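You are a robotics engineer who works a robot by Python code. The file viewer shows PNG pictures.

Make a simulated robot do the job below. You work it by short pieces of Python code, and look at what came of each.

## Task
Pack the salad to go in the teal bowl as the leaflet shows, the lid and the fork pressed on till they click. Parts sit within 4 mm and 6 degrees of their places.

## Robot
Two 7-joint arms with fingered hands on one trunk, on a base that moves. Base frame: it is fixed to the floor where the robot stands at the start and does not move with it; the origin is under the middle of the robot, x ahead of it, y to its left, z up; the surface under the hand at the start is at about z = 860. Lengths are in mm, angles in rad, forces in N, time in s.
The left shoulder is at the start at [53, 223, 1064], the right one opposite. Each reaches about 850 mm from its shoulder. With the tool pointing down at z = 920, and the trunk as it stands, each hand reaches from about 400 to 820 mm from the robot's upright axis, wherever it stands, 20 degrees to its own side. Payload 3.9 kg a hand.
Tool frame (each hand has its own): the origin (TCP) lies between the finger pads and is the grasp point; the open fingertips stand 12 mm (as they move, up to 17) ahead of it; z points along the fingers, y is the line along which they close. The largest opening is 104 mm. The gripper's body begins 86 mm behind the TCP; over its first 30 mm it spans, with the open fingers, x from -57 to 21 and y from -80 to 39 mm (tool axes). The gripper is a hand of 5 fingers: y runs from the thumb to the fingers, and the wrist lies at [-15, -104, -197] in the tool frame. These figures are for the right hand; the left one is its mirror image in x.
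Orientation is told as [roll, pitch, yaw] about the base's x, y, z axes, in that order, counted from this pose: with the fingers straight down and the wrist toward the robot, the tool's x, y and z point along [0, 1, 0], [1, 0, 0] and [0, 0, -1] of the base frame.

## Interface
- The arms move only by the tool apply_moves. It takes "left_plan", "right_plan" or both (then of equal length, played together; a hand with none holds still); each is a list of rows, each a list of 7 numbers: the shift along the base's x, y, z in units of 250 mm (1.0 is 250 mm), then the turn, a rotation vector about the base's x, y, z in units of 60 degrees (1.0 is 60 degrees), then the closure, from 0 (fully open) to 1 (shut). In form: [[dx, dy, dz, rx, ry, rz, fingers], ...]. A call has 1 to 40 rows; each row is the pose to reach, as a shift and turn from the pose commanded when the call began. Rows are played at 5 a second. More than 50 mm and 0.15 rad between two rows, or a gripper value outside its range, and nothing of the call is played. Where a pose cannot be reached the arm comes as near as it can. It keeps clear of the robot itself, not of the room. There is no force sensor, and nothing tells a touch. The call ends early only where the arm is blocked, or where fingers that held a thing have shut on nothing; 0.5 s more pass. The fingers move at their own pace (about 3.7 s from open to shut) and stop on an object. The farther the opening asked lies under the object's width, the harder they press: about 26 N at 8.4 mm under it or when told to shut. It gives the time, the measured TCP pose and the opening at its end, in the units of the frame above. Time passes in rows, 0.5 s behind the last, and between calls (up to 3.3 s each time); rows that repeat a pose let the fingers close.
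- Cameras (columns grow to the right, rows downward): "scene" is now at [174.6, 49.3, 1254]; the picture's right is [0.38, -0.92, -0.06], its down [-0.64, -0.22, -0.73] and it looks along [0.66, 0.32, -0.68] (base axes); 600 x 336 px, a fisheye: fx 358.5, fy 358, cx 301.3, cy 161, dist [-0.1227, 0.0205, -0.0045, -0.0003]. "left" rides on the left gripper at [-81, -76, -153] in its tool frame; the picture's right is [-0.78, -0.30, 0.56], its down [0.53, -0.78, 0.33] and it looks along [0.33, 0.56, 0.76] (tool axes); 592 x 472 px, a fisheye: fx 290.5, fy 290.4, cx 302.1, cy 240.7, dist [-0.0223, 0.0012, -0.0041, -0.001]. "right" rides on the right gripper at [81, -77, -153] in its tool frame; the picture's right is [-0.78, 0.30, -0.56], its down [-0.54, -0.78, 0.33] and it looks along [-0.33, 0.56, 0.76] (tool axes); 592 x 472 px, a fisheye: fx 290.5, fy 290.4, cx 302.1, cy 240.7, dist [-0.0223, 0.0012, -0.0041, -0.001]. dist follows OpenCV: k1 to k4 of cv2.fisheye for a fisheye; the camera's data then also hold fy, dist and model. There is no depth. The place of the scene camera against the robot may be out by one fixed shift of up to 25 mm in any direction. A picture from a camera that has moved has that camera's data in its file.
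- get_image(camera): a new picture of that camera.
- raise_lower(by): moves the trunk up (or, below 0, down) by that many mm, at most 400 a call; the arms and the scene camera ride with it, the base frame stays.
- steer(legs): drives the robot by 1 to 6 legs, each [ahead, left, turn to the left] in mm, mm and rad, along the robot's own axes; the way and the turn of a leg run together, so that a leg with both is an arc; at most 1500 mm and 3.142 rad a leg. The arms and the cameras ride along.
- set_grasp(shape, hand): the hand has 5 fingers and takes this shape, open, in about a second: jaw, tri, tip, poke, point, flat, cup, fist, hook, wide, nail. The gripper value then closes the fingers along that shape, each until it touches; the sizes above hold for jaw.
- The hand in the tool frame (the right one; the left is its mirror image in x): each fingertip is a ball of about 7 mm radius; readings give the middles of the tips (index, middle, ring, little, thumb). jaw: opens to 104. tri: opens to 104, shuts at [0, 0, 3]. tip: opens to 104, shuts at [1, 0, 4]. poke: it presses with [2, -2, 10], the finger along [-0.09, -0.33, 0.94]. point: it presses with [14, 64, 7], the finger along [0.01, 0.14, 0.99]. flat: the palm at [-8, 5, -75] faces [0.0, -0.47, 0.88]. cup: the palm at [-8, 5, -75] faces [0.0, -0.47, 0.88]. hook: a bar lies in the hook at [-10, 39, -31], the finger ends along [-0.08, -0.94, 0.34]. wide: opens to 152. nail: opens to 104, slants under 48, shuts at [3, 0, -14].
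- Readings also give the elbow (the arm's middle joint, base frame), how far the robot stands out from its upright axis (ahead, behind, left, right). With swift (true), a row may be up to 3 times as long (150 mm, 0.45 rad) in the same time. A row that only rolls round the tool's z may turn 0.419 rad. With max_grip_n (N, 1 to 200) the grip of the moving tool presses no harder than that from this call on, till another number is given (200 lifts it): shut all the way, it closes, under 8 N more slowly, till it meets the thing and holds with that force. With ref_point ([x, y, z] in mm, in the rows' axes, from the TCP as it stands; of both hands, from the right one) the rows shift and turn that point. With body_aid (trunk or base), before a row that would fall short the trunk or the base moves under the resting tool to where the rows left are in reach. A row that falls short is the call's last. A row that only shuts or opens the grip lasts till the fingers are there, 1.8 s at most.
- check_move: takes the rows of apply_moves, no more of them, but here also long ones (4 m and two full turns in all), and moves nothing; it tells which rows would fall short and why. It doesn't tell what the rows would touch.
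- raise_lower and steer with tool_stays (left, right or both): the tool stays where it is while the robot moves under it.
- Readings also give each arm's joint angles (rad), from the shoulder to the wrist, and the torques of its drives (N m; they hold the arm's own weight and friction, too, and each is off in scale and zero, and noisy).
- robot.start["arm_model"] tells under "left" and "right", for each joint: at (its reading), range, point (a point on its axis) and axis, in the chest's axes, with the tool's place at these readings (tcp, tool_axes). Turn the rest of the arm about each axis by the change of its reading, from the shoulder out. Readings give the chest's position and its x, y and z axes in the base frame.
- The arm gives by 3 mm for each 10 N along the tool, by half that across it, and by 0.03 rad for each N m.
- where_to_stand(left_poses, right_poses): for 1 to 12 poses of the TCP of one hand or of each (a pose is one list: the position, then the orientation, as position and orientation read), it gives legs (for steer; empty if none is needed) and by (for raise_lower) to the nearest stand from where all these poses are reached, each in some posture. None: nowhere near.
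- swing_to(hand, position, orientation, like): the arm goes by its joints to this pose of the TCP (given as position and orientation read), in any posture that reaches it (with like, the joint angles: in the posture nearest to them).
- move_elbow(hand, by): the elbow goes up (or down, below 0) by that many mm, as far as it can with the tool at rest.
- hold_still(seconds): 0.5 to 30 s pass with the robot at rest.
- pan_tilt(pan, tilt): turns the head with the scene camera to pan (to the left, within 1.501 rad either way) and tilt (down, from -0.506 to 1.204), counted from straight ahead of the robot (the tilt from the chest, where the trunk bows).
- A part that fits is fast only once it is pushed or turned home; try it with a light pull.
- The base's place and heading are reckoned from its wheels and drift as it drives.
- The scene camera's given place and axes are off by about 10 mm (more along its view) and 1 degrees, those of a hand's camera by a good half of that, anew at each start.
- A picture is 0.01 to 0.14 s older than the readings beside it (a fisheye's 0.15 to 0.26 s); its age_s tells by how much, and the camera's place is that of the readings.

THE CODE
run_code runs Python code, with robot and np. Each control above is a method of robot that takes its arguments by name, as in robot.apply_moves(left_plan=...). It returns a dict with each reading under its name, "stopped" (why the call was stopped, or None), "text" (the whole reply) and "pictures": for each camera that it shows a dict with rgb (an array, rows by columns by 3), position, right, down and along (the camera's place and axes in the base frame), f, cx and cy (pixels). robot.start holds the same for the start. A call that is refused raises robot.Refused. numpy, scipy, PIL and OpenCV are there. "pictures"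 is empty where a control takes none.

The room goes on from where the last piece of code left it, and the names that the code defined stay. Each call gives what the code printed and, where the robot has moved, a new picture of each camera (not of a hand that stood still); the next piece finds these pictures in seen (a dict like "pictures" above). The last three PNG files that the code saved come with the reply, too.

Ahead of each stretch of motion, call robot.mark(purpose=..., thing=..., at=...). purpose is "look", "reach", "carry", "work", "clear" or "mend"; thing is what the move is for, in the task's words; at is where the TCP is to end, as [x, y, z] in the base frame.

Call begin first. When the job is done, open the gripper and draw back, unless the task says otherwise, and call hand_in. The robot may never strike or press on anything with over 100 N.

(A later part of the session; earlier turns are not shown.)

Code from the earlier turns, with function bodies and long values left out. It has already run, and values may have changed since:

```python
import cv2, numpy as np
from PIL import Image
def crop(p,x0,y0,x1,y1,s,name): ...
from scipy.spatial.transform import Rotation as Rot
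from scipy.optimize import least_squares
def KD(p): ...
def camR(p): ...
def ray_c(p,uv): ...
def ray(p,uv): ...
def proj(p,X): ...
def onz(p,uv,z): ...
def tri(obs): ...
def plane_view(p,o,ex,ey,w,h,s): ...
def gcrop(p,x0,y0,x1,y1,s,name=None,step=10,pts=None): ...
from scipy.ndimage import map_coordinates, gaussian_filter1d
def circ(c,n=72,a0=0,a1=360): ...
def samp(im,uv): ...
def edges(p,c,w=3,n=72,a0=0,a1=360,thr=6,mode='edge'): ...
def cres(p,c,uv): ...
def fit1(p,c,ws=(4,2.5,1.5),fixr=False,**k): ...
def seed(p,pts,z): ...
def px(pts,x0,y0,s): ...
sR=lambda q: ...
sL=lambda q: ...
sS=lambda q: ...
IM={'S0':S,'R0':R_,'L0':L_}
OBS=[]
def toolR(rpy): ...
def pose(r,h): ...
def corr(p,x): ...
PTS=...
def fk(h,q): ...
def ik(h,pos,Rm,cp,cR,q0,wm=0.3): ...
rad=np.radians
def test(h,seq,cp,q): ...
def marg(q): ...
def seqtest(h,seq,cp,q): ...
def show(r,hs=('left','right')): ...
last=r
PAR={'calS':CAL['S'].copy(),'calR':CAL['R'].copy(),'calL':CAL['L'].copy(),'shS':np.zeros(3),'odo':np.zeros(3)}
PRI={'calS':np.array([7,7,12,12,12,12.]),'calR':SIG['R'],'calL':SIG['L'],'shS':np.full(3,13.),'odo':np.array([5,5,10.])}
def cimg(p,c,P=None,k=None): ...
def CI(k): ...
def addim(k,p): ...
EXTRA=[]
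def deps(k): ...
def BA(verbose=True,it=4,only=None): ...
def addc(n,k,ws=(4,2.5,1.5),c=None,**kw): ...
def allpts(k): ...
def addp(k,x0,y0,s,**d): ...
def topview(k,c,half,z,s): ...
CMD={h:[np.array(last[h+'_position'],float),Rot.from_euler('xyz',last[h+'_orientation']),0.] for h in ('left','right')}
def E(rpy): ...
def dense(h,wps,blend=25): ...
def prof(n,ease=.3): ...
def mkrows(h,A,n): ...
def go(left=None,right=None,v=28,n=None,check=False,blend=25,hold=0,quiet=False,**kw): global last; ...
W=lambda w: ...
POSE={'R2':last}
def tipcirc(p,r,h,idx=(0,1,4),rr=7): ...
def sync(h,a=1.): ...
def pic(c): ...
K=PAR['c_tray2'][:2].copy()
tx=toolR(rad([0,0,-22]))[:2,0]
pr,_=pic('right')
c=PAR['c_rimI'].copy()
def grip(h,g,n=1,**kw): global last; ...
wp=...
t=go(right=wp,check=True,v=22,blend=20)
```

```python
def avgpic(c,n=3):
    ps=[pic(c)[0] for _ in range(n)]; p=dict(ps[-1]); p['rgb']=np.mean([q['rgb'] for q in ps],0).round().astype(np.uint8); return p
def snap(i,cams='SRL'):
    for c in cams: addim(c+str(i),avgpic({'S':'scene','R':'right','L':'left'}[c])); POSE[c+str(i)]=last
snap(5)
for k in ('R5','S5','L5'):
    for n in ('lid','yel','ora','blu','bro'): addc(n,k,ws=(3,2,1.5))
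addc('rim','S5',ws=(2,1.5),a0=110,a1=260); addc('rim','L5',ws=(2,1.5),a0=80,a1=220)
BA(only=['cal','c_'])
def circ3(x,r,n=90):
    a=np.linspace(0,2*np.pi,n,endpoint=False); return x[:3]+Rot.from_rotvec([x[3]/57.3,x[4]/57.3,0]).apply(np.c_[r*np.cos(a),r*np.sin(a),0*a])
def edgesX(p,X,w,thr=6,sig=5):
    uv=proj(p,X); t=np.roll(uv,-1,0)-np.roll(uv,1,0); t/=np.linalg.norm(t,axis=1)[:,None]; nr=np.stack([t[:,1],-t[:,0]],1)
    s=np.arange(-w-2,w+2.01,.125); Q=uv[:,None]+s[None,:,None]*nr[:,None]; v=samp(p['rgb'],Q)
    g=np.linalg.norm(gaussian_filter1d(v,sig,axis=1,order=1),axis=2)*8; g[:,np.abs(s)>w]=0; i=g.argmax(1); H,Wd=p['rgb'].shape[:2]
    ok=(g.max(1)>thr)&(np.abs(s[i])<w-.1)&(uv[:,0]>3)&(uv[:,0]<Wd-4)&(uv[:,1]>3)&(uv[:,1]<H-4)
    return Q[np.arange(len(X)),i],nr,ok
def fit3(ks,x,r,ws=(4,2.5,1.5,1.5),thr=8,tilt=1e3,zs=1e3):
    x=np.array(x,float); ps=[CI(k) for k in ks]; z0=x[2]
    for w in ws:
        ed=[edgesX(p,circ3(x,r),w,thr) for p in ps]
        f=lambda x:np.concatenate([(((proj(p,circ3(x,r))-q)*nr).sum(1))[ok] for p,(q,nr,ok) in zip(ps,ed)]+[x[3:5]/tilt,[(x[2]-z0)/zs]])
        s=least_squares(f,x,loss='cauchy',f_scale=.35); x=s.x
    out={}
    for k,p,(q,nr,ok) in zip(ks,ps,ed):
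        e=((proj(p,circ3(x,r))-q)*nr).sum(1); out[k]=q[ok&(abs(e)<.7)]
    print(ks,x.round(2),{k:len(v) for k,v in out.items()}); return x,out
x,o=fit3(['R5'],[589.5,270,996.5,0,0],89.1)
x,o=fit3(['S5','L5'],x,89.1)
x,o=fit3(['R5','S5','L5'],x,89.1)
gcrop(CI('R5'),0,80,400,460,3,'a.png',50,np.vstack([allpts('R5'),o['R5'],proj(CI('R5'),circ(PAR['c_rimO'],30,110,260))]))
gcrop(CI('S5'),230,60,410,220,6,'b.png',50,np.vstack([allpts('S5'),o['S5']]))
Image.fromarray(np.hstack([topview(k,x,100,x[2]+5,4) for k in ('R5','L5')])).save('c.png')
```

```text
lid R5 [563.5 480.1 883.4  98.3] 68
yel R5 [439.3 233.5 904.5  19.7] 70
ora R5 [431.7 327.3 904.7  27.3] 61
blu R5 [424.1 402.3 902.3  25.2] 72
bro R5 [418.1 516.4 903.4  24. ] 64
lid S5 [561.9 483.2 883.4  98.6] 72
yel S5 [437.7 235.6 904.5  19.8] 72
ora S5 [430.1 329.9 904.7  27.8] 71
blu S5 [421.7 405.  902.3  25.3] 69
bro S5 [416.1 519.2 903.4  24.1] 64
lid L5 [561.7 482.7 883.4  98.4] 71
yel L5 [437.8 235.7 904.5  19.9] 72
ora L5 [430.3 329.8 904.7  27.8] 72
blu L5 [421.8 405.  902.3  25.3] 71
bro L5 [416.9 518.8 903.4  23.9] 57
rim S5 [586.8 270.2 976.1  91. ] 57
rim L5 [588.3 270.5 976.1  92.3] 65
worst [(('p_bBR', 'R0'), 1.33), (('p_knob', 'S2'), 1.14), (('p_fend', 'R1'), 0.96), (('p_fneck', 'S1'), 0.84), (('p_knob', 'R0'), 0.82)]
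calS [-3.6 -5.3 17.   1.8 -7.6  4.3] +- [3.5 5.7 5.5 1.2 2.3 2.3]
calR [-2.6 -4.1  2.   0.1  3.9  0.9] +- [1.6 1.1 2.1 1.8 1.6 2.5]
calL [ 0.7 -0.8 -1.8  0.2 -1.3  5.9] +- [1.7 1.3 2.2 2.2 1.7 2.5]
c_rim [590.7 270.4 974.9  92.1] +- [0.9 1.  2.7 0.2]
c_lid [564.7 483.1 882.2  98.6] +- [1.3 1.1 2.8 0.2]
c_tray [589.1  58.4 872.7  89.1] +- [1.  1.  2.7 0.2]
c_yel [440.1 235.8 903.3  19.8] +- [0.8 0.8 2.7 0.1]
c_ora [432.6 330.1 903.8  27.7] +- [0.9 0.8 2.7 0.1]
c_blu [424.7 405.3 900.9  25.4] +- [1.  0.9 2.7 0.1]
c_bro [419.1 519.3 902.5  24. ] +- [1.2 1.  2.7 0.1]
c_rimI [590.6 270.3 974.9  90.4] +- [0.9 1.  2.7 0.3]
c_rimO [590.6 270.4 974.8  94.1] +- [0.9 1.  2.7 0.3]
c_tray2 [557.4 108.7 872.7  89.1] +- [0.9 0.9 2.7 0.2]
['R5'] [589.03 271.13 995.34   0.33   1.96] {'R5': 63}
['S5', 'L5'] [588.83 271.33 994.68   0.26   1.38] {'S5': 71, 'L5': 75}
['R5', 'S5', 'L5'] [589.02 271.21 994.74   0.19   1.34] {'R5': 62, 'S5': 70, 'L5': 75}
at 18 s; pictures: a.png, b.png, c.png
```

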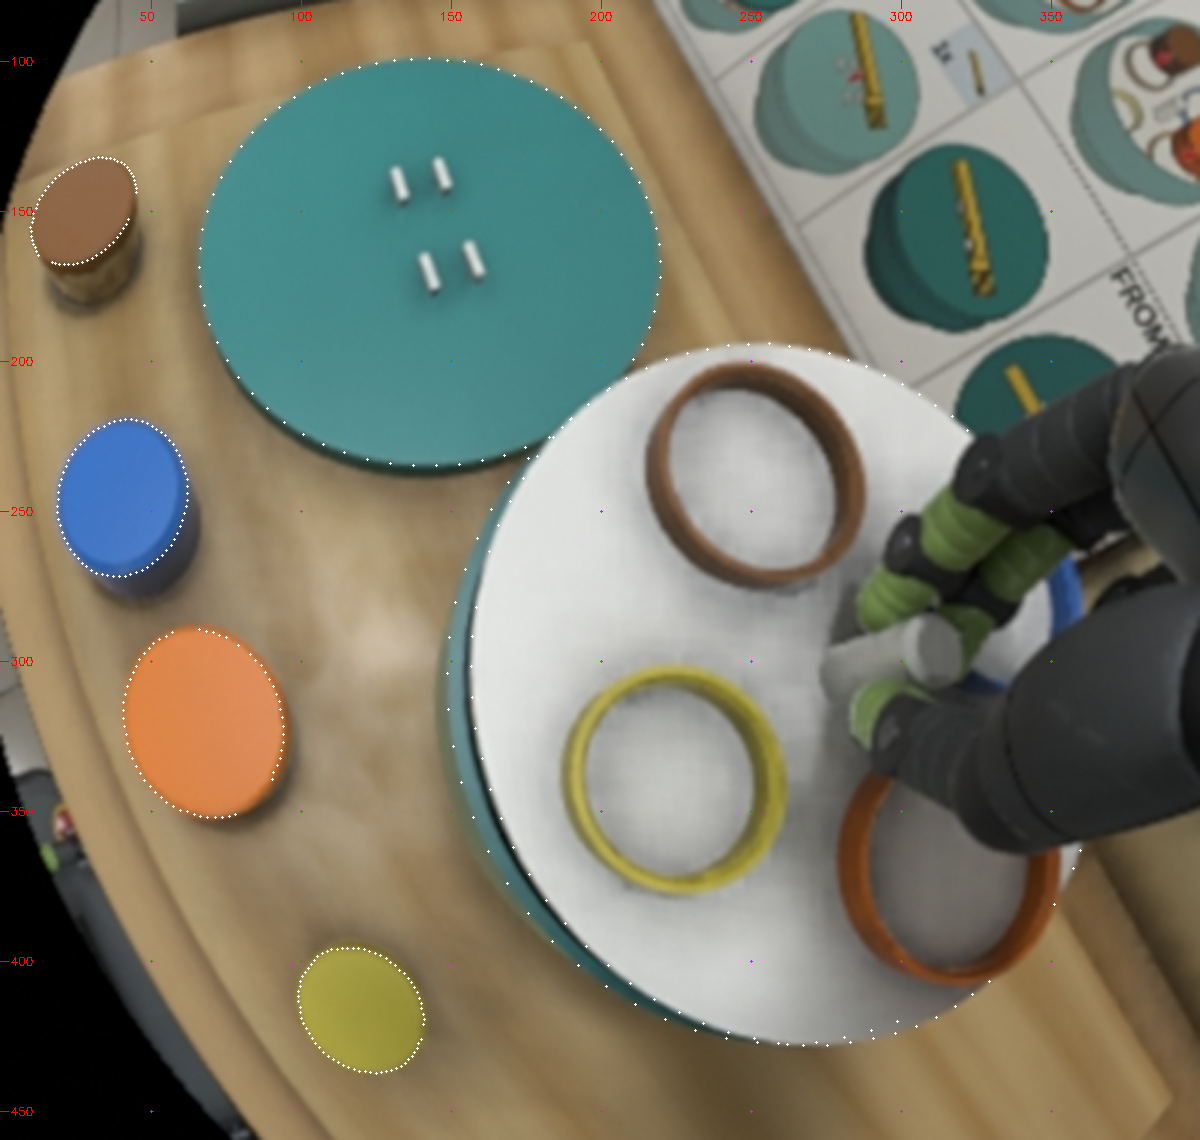

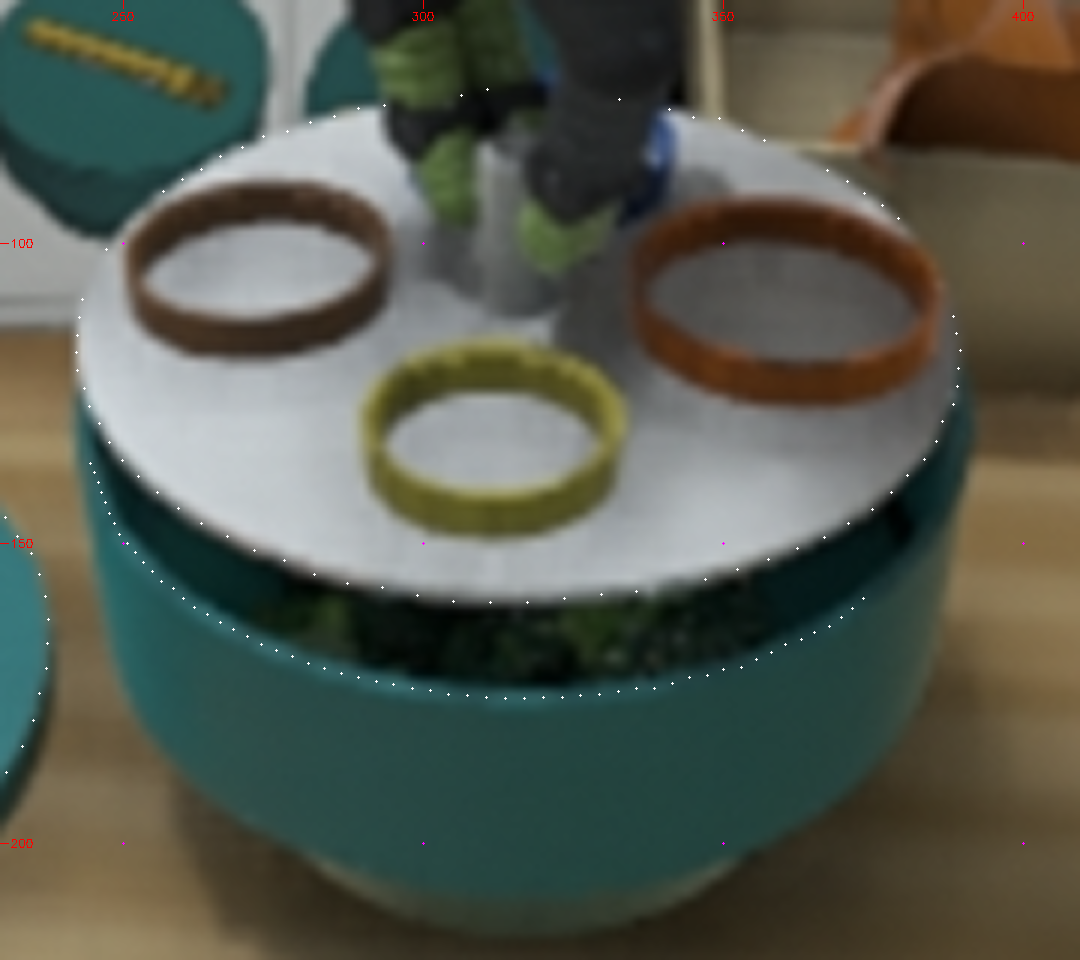

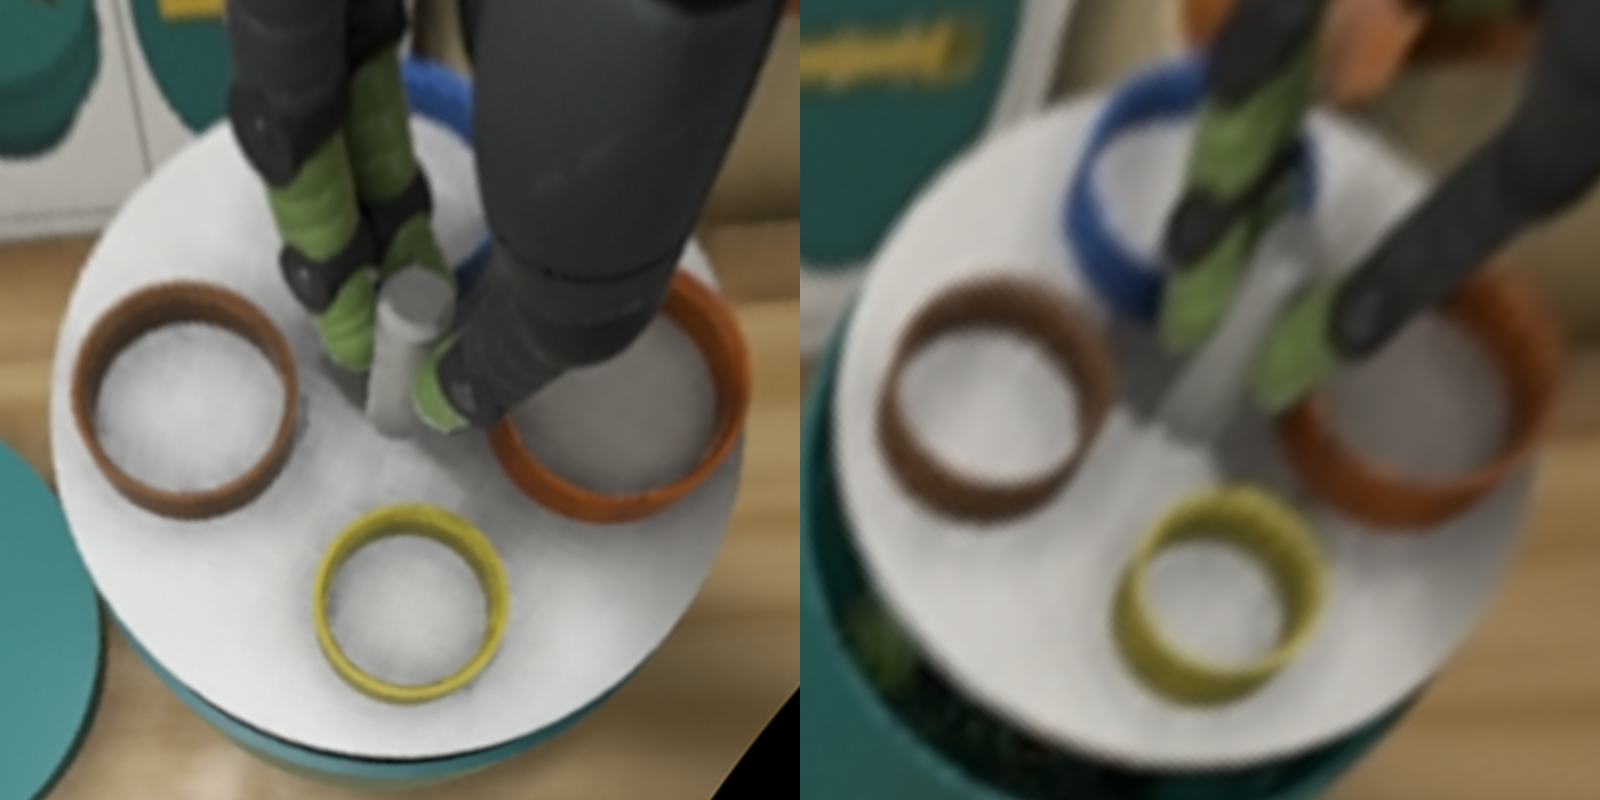

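```python
def rel(h,d=(0,0,0),rv=(0,0,0),g=None): return (CMD[h][0]+np.array(d,float),Rot.from_rotvec(rad(rv))*CMD[h][1],g)
r=go(right=[rel('right',(1.1,-.8,-9),(-.2,-1.3,2.3)),rel('right',(1.1,-.8,-21),(-.2,-1.3,2.3))],n=5,blend=4)
snap(6)
x,o=fit3(['R6','S6','L6'],[590.6,270.4,974,0,0],89.1,ws=(2,1.5,1))
gcrop(CI('R6'),130,170,400,450,4,'a.png',50)
Image.fromarray(np.hstack([gcrop(CI('S6'),230,60,410,220,4,None,50),gcrop(CI('L6'),380,10,560,170,4,None,50)])).save('b.png')
```

```text
t 19.2 stopped None base [35.5, 190.5, 0.006] chest [53.7, 193.4, 1070.2]
right [589.0, 269.8, 1003.8] [-0.8 -0.6 40.7] w 8.5 tri 
  q [2.0, 0.243, -1.529, 1.463, -1.67, 1.15, -2.553] el [402.0, -88.4, 1153.3] 
  tq [17.27, 0.14, 8.11, -1.52, -0.48, -0.75, 0.1] 
  tips [[8.8, 10.0, 3.4], [-9.0, 8.0, 3.9], [-25.6, -3.6, -66.4], [-36.3, -5.3, -70.8], [1.3, -12.2, 1.2]]
  meas-cmd right [-0.6  0.1  0.8] [-0.02  0.3   0.03]
['R6', 'S6', 'L6'] [589.47 270.43 974.67   0.3    1.01] {'R6': 67, 'S6': 56, 'L6': 67}
at 19 s; pictures: scene, right, a.png, b.png
```

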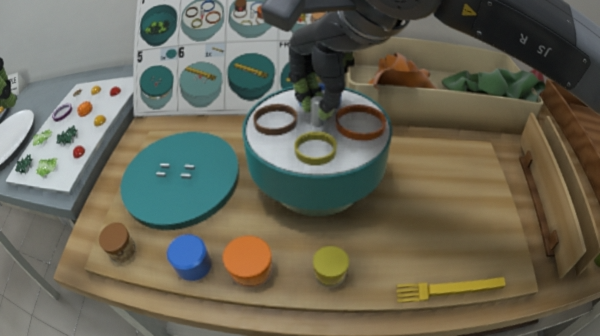

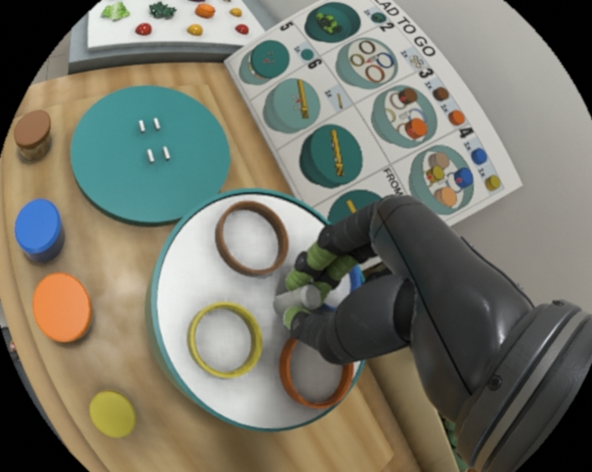

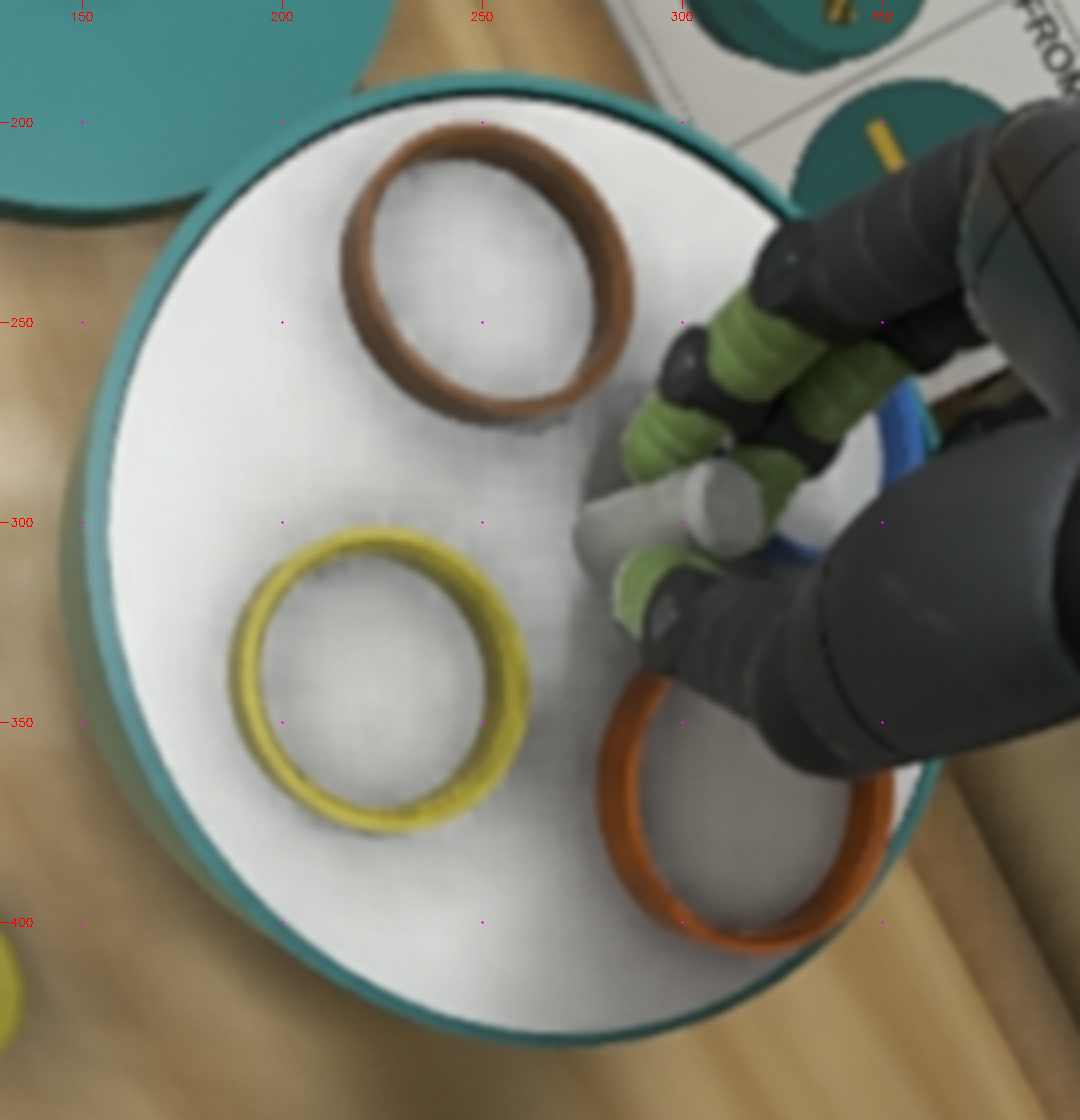

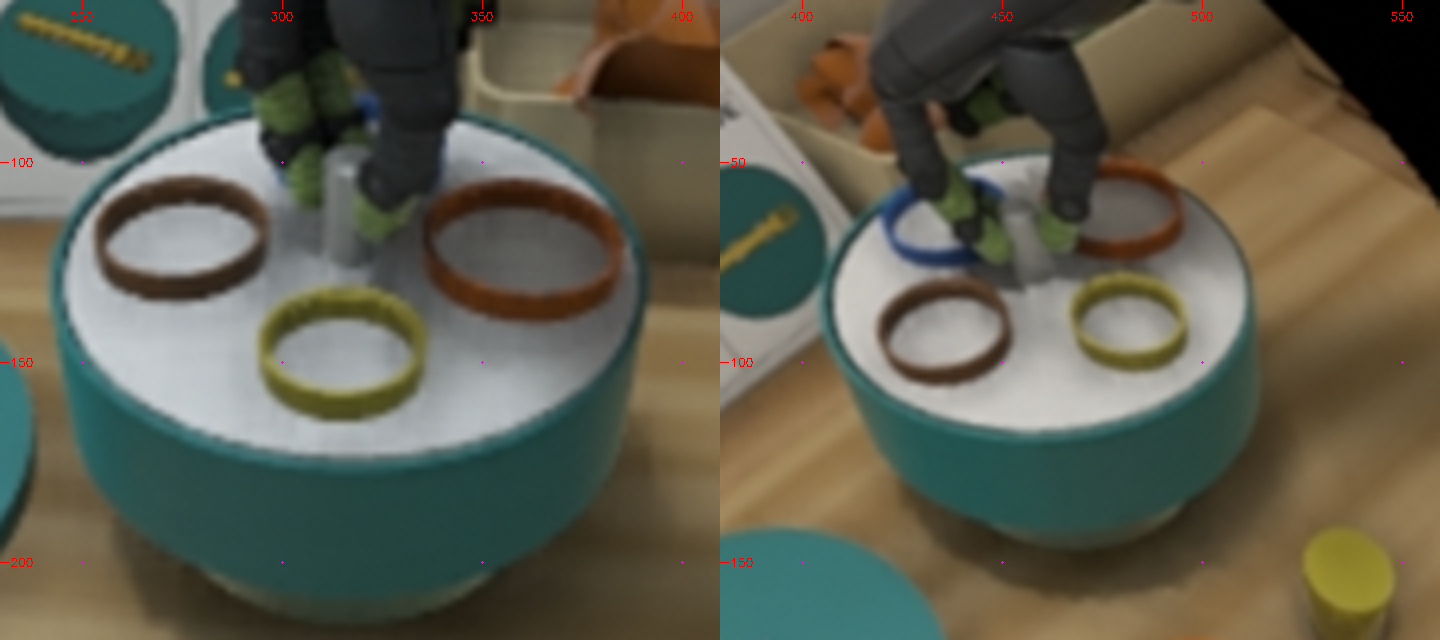

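```python
for n in ('lid','yel','ora','blu','bro'): addc(n,'R6',ws=(3,2,1.5))
r=go(right=[rel('right',(.9,0,-5),(0,-.3,0)),rel('right',(.9,0,-48),(0,-.4,0))],n=8,blend=4)
snap(7)
x,o=fit3(['R7','S7','L7'],[590.6,270.4,926.5,0,0],89.1,ws=(2,1.5,1))
addc('rimI','R7',ws=(2,1.5)); addc('rimO','R7',ws=(2,1.5)); addc('rim','S7',ws=(2,1.5))
gcrop(CI('R7'),100,130,420,472,4,'a.png',50,o['R7'])
Image.fromarray(np.hstack([topview(k,x,100,x[2]+5,4) for k in ('R7','S7')])).save('c.png')
```

```text
lid R6 [565.6 484.5 882.2  98.6] 67
yel R6 [441.  237.7 903.3  19.7] 65
ora R6 [433.4 331.6 903.8  27.3] 57
blu R6 [425.9 406.6 900.9  25.2] 72
bro R6 [420.  520.7 902.5  24.1] 64
t 21.1 stopped None base [35.5, 190.5, 0.006] chest [52.2, 193.7, 1070.3]
right [589.9, 269.1, 957.2] [-1.  -1.1 40.7] w 8.5 tri 
  q [1.941, 0.26, -1.593, 1.522, -1.758, 1.07, -2.492] el [405.1, -94.8, 1134.3] 
  tq [14.92, 0.03, 6.66, -0.55, -0.22, -0.39, 0.03] 
  tips [[8.8, 10.0, 3.4], [-9.0, 8.0, 3.9], [-25.6, -3.6, -66.4], [-36.3, -5.3, -70.8], [1.3, -12.2, 1.2]]
  meas-cmd right [-0.6 -0.6  2.2] [0.18 0.2  0.03]
['R7', 'S7', 'L7'] [590.09 270.82 927.71  -0.78  -0.19] {'R7': 35, 'S7': 28, 'L7': 22}
rimI R7 [588.4 270.8 974.9  89.8] 54
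rimO R7 [588.4 270.8 974.8  93.3] 59
rim S7 [590.5 270.5 974.9  91.9] 27
at 21 s; pictures: scene, right, a.png, c.png
```

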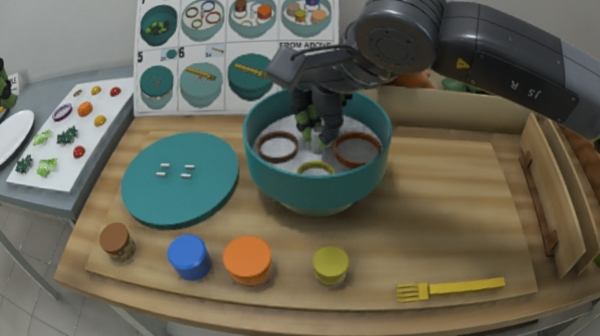

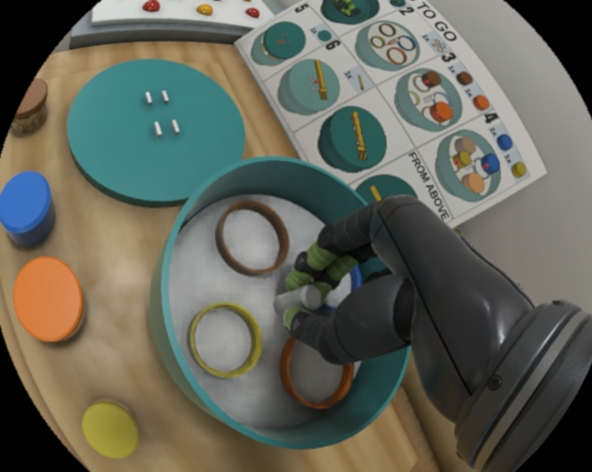

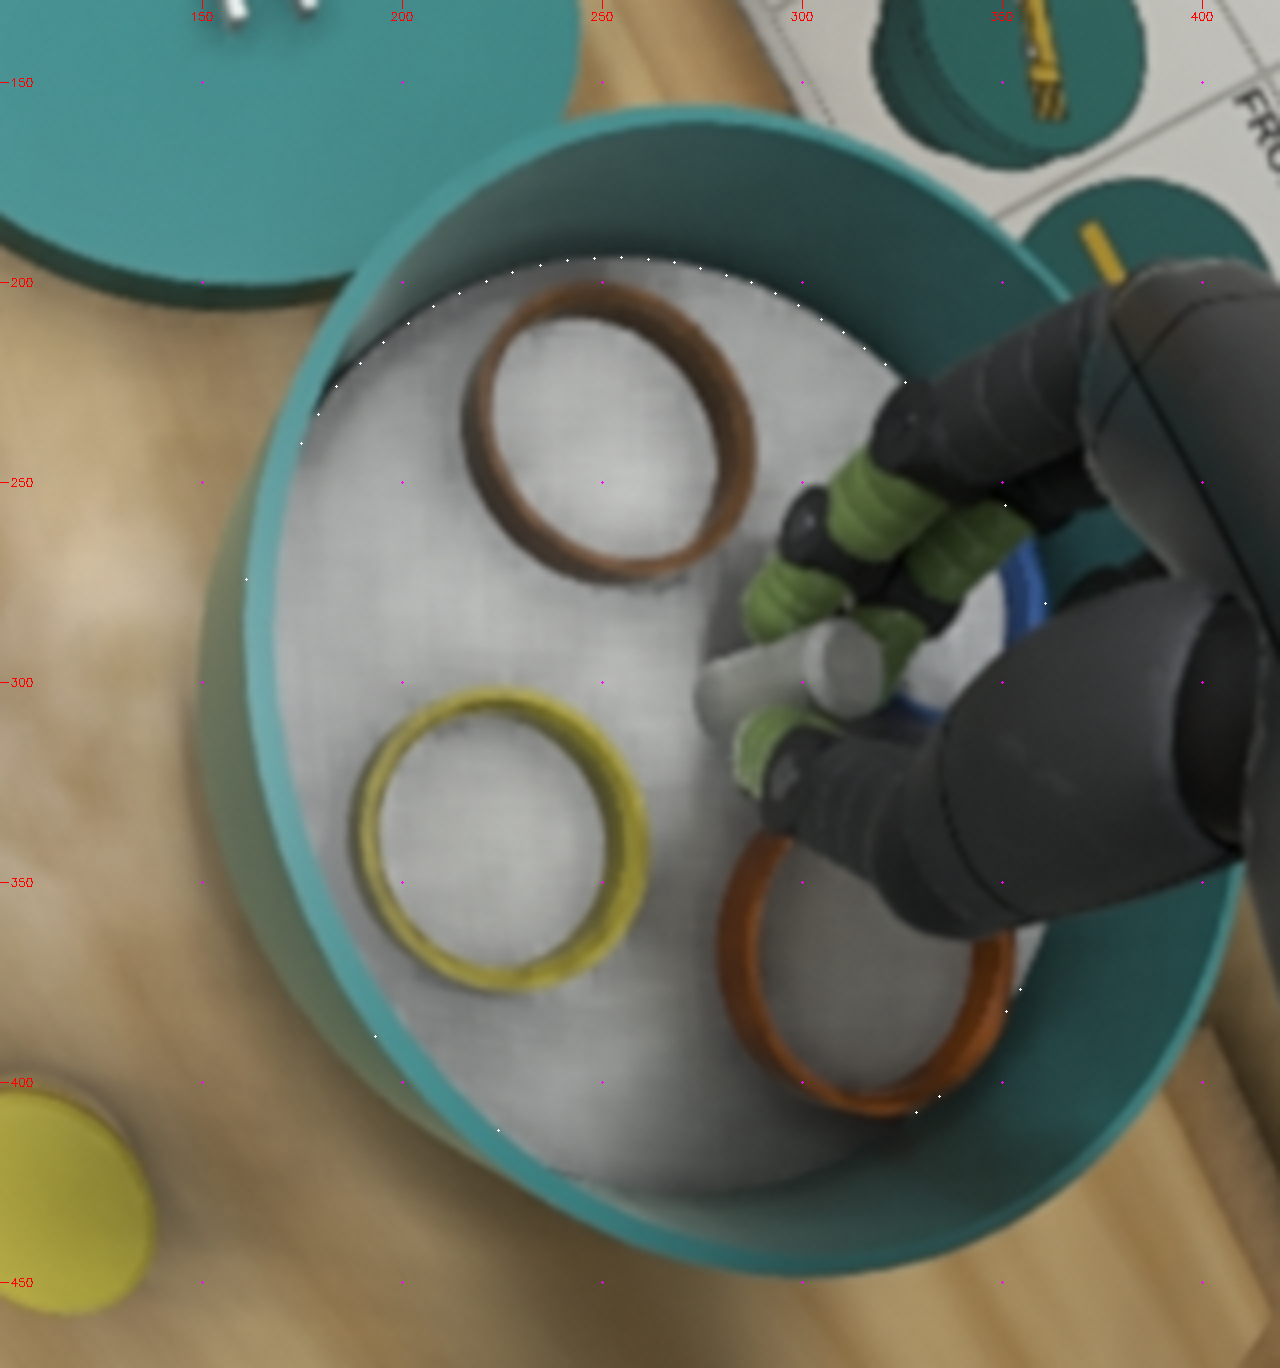

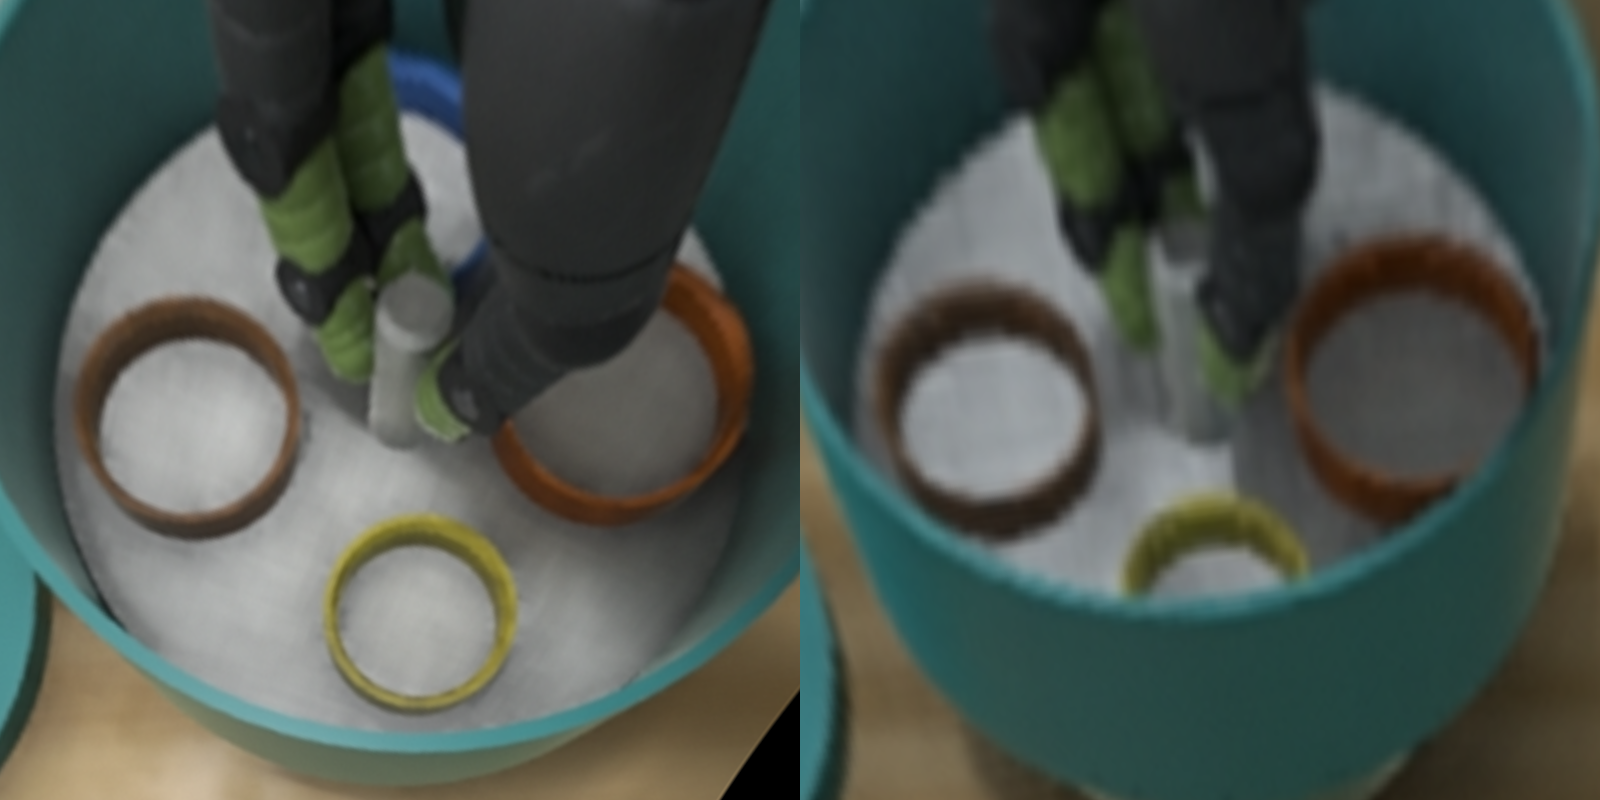

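```python
def addim(k,p):
    IM[k]=p; PAR['n'+k]=np.zeros(6); PRI['n'+k]=np.array([.9,.9,.9,2,2,2.])
for k in IM: PRI['n'+k]=np.array([.9,.9,.9,2,2,2.])
for n in ('lid','yel','ora','blu'): addc(n,'R7',ws=(3,2,1.5))
robot.mark(purpose='clear',thing='the tray',at=[600,20,1060])
r=grip('right',W(36))
r=go(right=[([590,270,1015],[0,0,40]),([594,200,1055],None),([600,20,1060],None)],v=28)
```

```text
lid R7 [563.1 483.  882.2  98.3] 64
yel R7 [439.  236.3 903.3  19.9] 67
ora R7 [432.1 330.3 903.8  27.8] 66
blu R7 [423.6 405.3 900.9  25.2] 57
t 22.8 stopped None base [35.5, 190.5, 0.006] chest [52.6, 193.8, 1070.2]
right [590.6, 269.2, 953.4] [-1.  -0.9 40.7] w 37.2 tri 
  q [1.937, 0.26, -1.595, 1.522, -1.758, 1.068, -2.492] el [405.7, -95.0, 1133.5] 
  tq [16.67, 0.74, 8.03, -0.48, -0.54, -0.69, 0.09] 
  tips [[9.5, 24.8, 5.0], [-8.8, 24.9, 4.0], [-25.2, -7.5, -56.3], [-36.5, -9.3, -62.1], [0.2, -25.6, 1.2]]
t 26.5 stopped None base [35.5, 190.5, 0.006] chest [51.6, 192.1, 1068.7]
right [599.1, 19.1, 1059.4] [-0.1  0.4 40.2] w 37.2 tri 
  q [1.854, 0.756, -1.136, 1.55, -1.562, 1.461, -3.014] el [339.7, -243.8, 1103.4] 
  tq [15.77, -1.77, 7.58, 0.38, -0.11, -0.72, 0.07] 
  tips [[9.5, 24.8, 5.0], [-8.8, 24.9, 4.0], [-25.2, -7.5, -56.3], [-36.5, -9.3, -62.1], [0.2, -25.6, 1.2]]
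  meas-cmd right [-0.9 -0.9 -0.6] [-0.35  0.23  0.16]
at 27 s; pictures: scene, right
```

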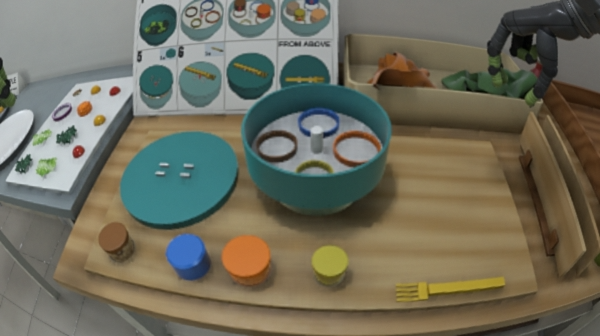

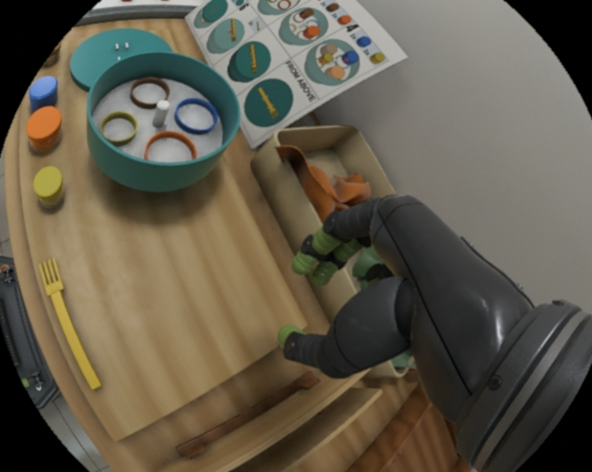

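```python
snap(8)
for k in ('R8','S8','L8'):
    for n in (('rim','lid','yel','ora','blu','bro') if k!='R8' else ('rim','yel','ora')): addc(n,k,ws=(3,2,1.5))
BA(only=['cal','c_'],it=3)
x,o=fit3(['R8','S8','L8'],[590.6,270.4,927,0,0],89.1,ws=(2,1.5,1))
def chest(r=None):
    r=r or last; return np.array(r['chest position']),np.array(r['chest axes']).T
cp,cR=chest(); q0=np.array(last['left_joint angles'])
q1,e,el=ik('left',[419,519,975],toolR(rad([0,0,-5])),cp,cR,np.array([1.8,1.2,-1.5,2.2,1.2,-1.3,1.3]));print(q1,e,el)
for s in np.linspace(0,1,7):
    t,Rm,pts=fk('left',q0+(q1-q0)*s); print((cp+cR@t).round(),(cp+cR@pts[3]).round())
gcrop(CI('R8'),10,10,270,230,5,'a.png',20,np.vstack([allpts('R8'),o['R8']]))
gcrop(CI('R8'),10,240,160,450,5,'b.png',20)
```

```text
rim R8 [591.9 269.2 974.9  92.7] 43
yel R8 [440.8 235.2 903.3  19.6] 68
ora R8 [433.9 328.8 903.8  27.8] 67
rim S8 [592.1 271.7 974.9  92.3] 32
lid S8 [564.8 483.4 882.2  98.6] 71
yel S8 [440.  236.  903.3  19.8] 72
ora S8 [432.6 330.3 903.8  27.8] 72
blu S8 [424.6 405.6 900.9  25.4] 70
bro S8 [418.8 519.6 902.5  24.1] 64
rim L8 [592.7 270.5 974.9  90.6] 41
lid L8 [564.5 483.2 882.2  98.6] 70
yel L8 [440.1 236.  903.3  19.9] 72
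ora L8 [432.7 330.4 903.8  27.8] 72
blu L8 [424.4 405.6 900.9  25.4] 71
bro L8 [419.6 519.4 902.5  24. ] 60
worst [(('p_bBR', 'R0'), 1.33), (('p_knob', 'S2'), 1.12), (('c_rim', 'L8'), 1.11), (('p_fend', 'R1'), 0.95), (('p_fneck', 'S1'), 0.85)]
calS [-4.  -4.7 14.8  1.6 -7.6  4.5] +- [4.2 5.8 6.1 1.2 2.2 2.1]
calR [-1.9 -4.   1.7 -0.1  2.9 -0.2] +- [1.5 1.  2.1 1.7 1.4 2.2]
calL [ 1.   0.2 -2.1  1.6 -1.7  5.2] +- [1.7 1.3 2.2 2.1 1.7 2.3]
c_rim [590.7 270.1 974.9  92.2] +- [0.8 0.8 2.7 0.2]
c_lid [564.5 483.  882.2  98.6] +- [1.1 1.  2.8 0.3]
c_tray [589.1  57.8 872.6  89.2] +- [0.9 0.8 2.7 0.2]
c_yel [439.9 235.5 903.   19.9] +- [0.7 0.7 2.7 0.1]
c_ora [432.5 330.  903.3  27.8] +- [0.8 0.8 2.7 0.1]
c_blu [424.4 405.3 900.6  25.4] +- [0.9 0.9 2.7 0.1]
c_bro [418.8 519.3 902.5  24. ] +- [1.1 1.  2.7 0.1]
c_rimI [590.5 270.1 974.8  90.6] +- [0.8 0.8 2.7 0.2]
c_rimO [590.5 270.1 974.7  94.3] +- [0.8 0.8 2.7 0.3]
c_tray2 [557.2 108.2 872.5  89.2] +- [0.8 0.8 2.7 0.3]
['R8', 'S8', 'L8'] [588.86 269.3  928.53   0.18  -0.19] {'R8': 43, 'S8': 41, 'L8': 38}
[ 1.95  1.56 -1.35  2.34  1.47 -1.39  0.71] 0.0007479421409803241 [ 108.88  740.72 1073.36]
[ 342.  560. 1145.] [  14.  708. 1187.]
[ 351.  580. 1111.] [  13.  719. 1154.]
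[ 363.  586. 1076.] [  21.  729. 1123.]
[ 377.  579. 1043.] [  38.  735. 1099.]
[ 393.  563. 1015.] [  59.  740. 1082.]
[407. 542. 993.] [  84.  741. 1073.]
[419. 519. 975.] [ 109.  741. 1073.]
at 27 s; pictures: a.png, b.png
```

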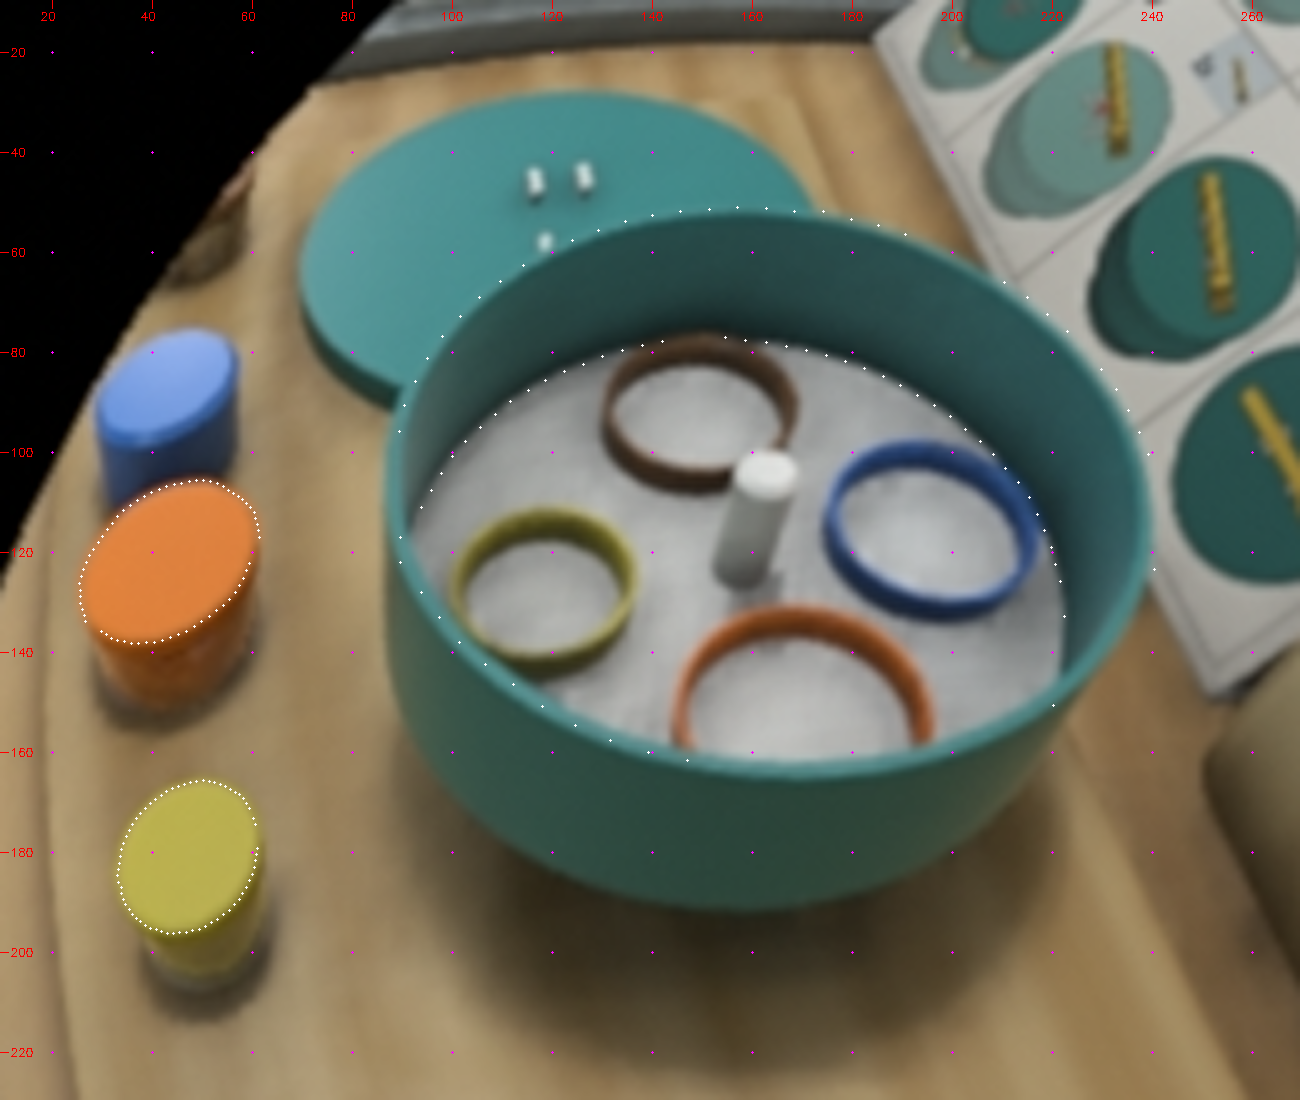

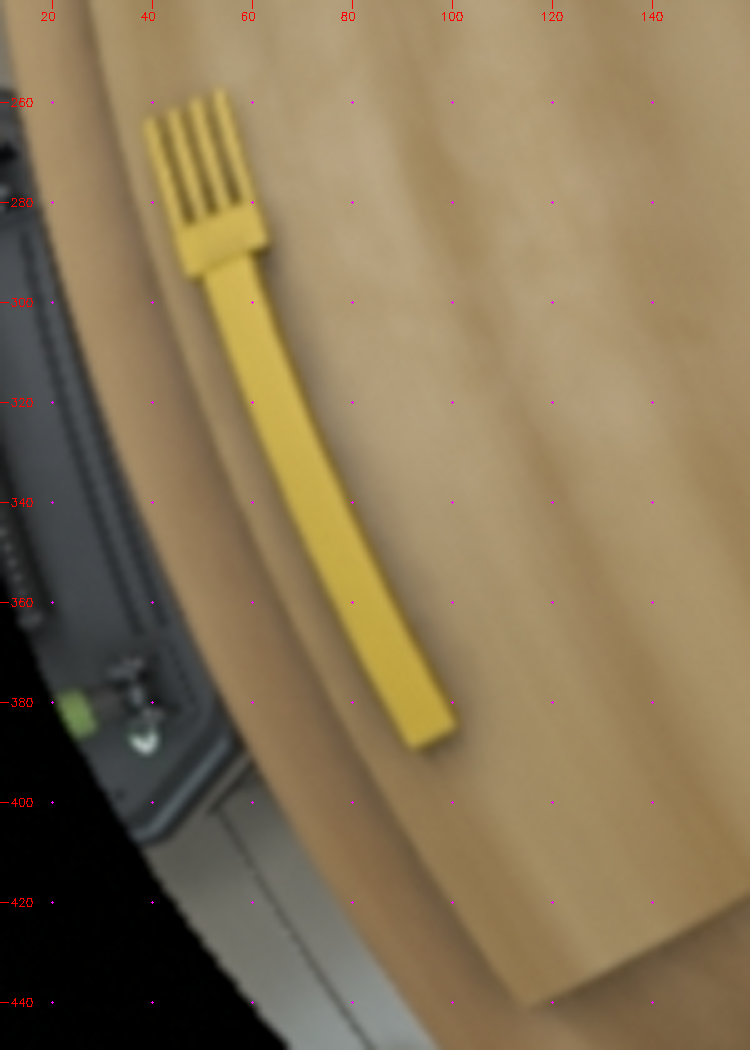

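```python
OBS[:]=[o for o in OBS if not(o[0]=='rim' and o[1] in ('S7','S8','L8','R8','S5'))]
addp('R8',10,240,5,fend=(435,737),fneck=(226,265),ftip=(184,104),bFR=(526,1005))
robot.mark(purpose='reach',thing='the brown cup',at=[419,519,896])
r=robot.set_grasp(shape='tri',hand='left')
r=robot.swing_to(hand='left',position=[419,519,960],orientation=[0,0,float(rad(-5))],like=[float(a) for a in q1]); last=r; show(r)
CMD['left']=[np.array([419,519,960.]),E([0,0,-5]),0.]
```

```text
t 31.1 stopped None base [35.5, 190.5, 0.006] chest [54.4, 192.5, 1066.4]
left [419.1, 520.3, 960.8] [-0.1 -0.2 -5.1] w 102.2 tri 
  q [1.656, 1.578, -1.105, 2.367, 1.436, -1.354, 0.724] el [107.4, 741.7, 1069.5] 
  tq [6.27, 0.24, 5.77, -1.96, -0.4, 0.47, -0.03] 
  tips [[-8.3, 57.7, 3.1], [9.3, 58.5, 4.7], [25.0, -6.7, -54.5], [36.3, -7.6, -61.8], [0.3, -60.2, 2.5]]
right [599.4, 19.5, 1059.4] [ 0.   0.3 40.2] w 37.2 tri 
  q [1.855, 0.754, -1.136, 1.552, -1.56, 1.463, -3.012] el [342.5, -242.5, 1106.4] 
  tq [15.52, -1.37, 7.59, 0.16, -0.11, -0.76, 0.04] 
  tips [[9.5, 24.8, 5.0], [-8.8, 24.9, 4.0], [-25.2, -7.5, -56.3], [-36.5, -9.3, -62.1], [0.2, -25.6, 1.2]]
at 31 s; pictures: scene, left
```

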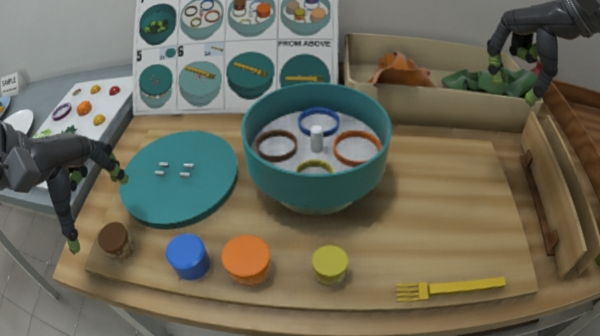

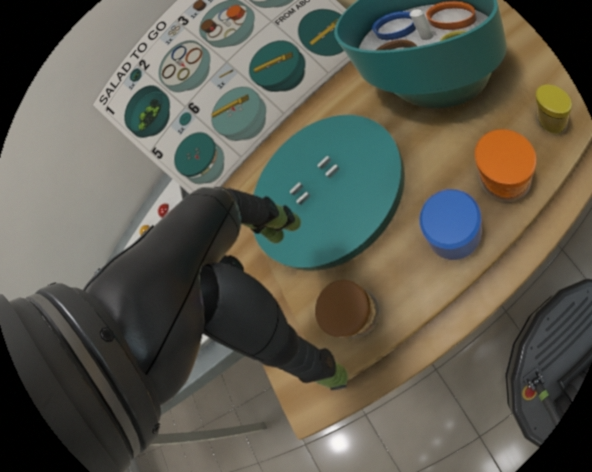

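```python
snap(9,'SL')
for k in ('L9','S9'):
    for n in ('lid','yel','ora','blu','bro'): addc(n,k,ws=(4,2,1.5))
BA(only=['cal','c_'],it=3)
gcrop(CI('L9'),240,100,420,280,7,'a.png',20,allpts('L9'))
gcrop(CI('L9'),400,70,592,270,6,'b.png',50,allpts('L9'))
gcrop(CI('L9'),290,260,400,400,7,'c.png',50,np.vstack([allpts('L9'),tipcirc(CI('L9'),last,'left')]))
```

```text
lid L9 [564.8 483.8 882.2  99.2] 66
yel L9 [439.3 236.2 903.   19.9] 72
ora L9 [431.9 330.7 903.3  28. ] 71
blu L9 [423.7 405.8 900.6  25.5] 70
bro L9 [417.9 519.9 902.5  24.1] 59
lid S9 [564.6 483.2 882.2  98.7] 68
yel S9 [439.9 235.6 903.   19.9] 72
ora S9 [432.5 330.1 903.3  27.9] 72
blu S9 [424.5 405.5 900.6  25.4] 70
bro S9 [418.3 519.4 902.5  24. ] 61
worst [(('p_bBR', 'R0'), 1.31), (('p_knob', 'S2'), 1.09), (('p_fend', 'R1'), 0.97), (('p_bFR', 'R0'), 0.92), (('p_fneck', 'S1'), 0.88)]
calS [-3.4 -4.5 15.1  1.9 -8.4  4.5] +- [4.2 5.8 6.1 1.2 2.2 2.1]
calR [-2.2 -3.6  1.5  0.6  3.  -0.2] +- [1.5 1.  2.1 1.7 1.4 2.3]
calL [ 1.  -0.6 -2.   0.  -0.9  5.4] +- [1.6 1.3 2.2 2.  1.5 2.3]
c_rim [590.  270.4 975.   92.1] +- [0.8 0.8 2.6 0.2]
c_lid [563.9 482.8 882.6  98.5] +- [1.1 1.  2.7 0.2]
c_tray [588.6  58.4 872.8  89. ] +- [0.9 0.8 2.7 0.2]
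c_yel [439.7 235.6 903.2  19.8] +- [0.7 0.7 2.7 0.1]
c_ora [432.2 330.  903.6  27.8] +- [0.8 0.8 2.7 0.1]
c_blu [424.1 405.2 901.   25.4] +- [0.9 0.8 2.7 0.1]
c_bro [418.4 519.  902.8  24. ] +- [1.1 1.  2.7 0.1]
c_rimI [589.9 270.3 974.9  90.5] +- [0.8 0.8 2.6 0.2]
c_rimO [589.9 270.3 974.8  94.1] +- [0.8 0.8 2.6 0.3]
c_tray2 [556.7 108.7 872.8  89. ] +- [0.8 0.8 2.7 0.2]
at 31 s; pictures: a.png, b.png, c.png
```

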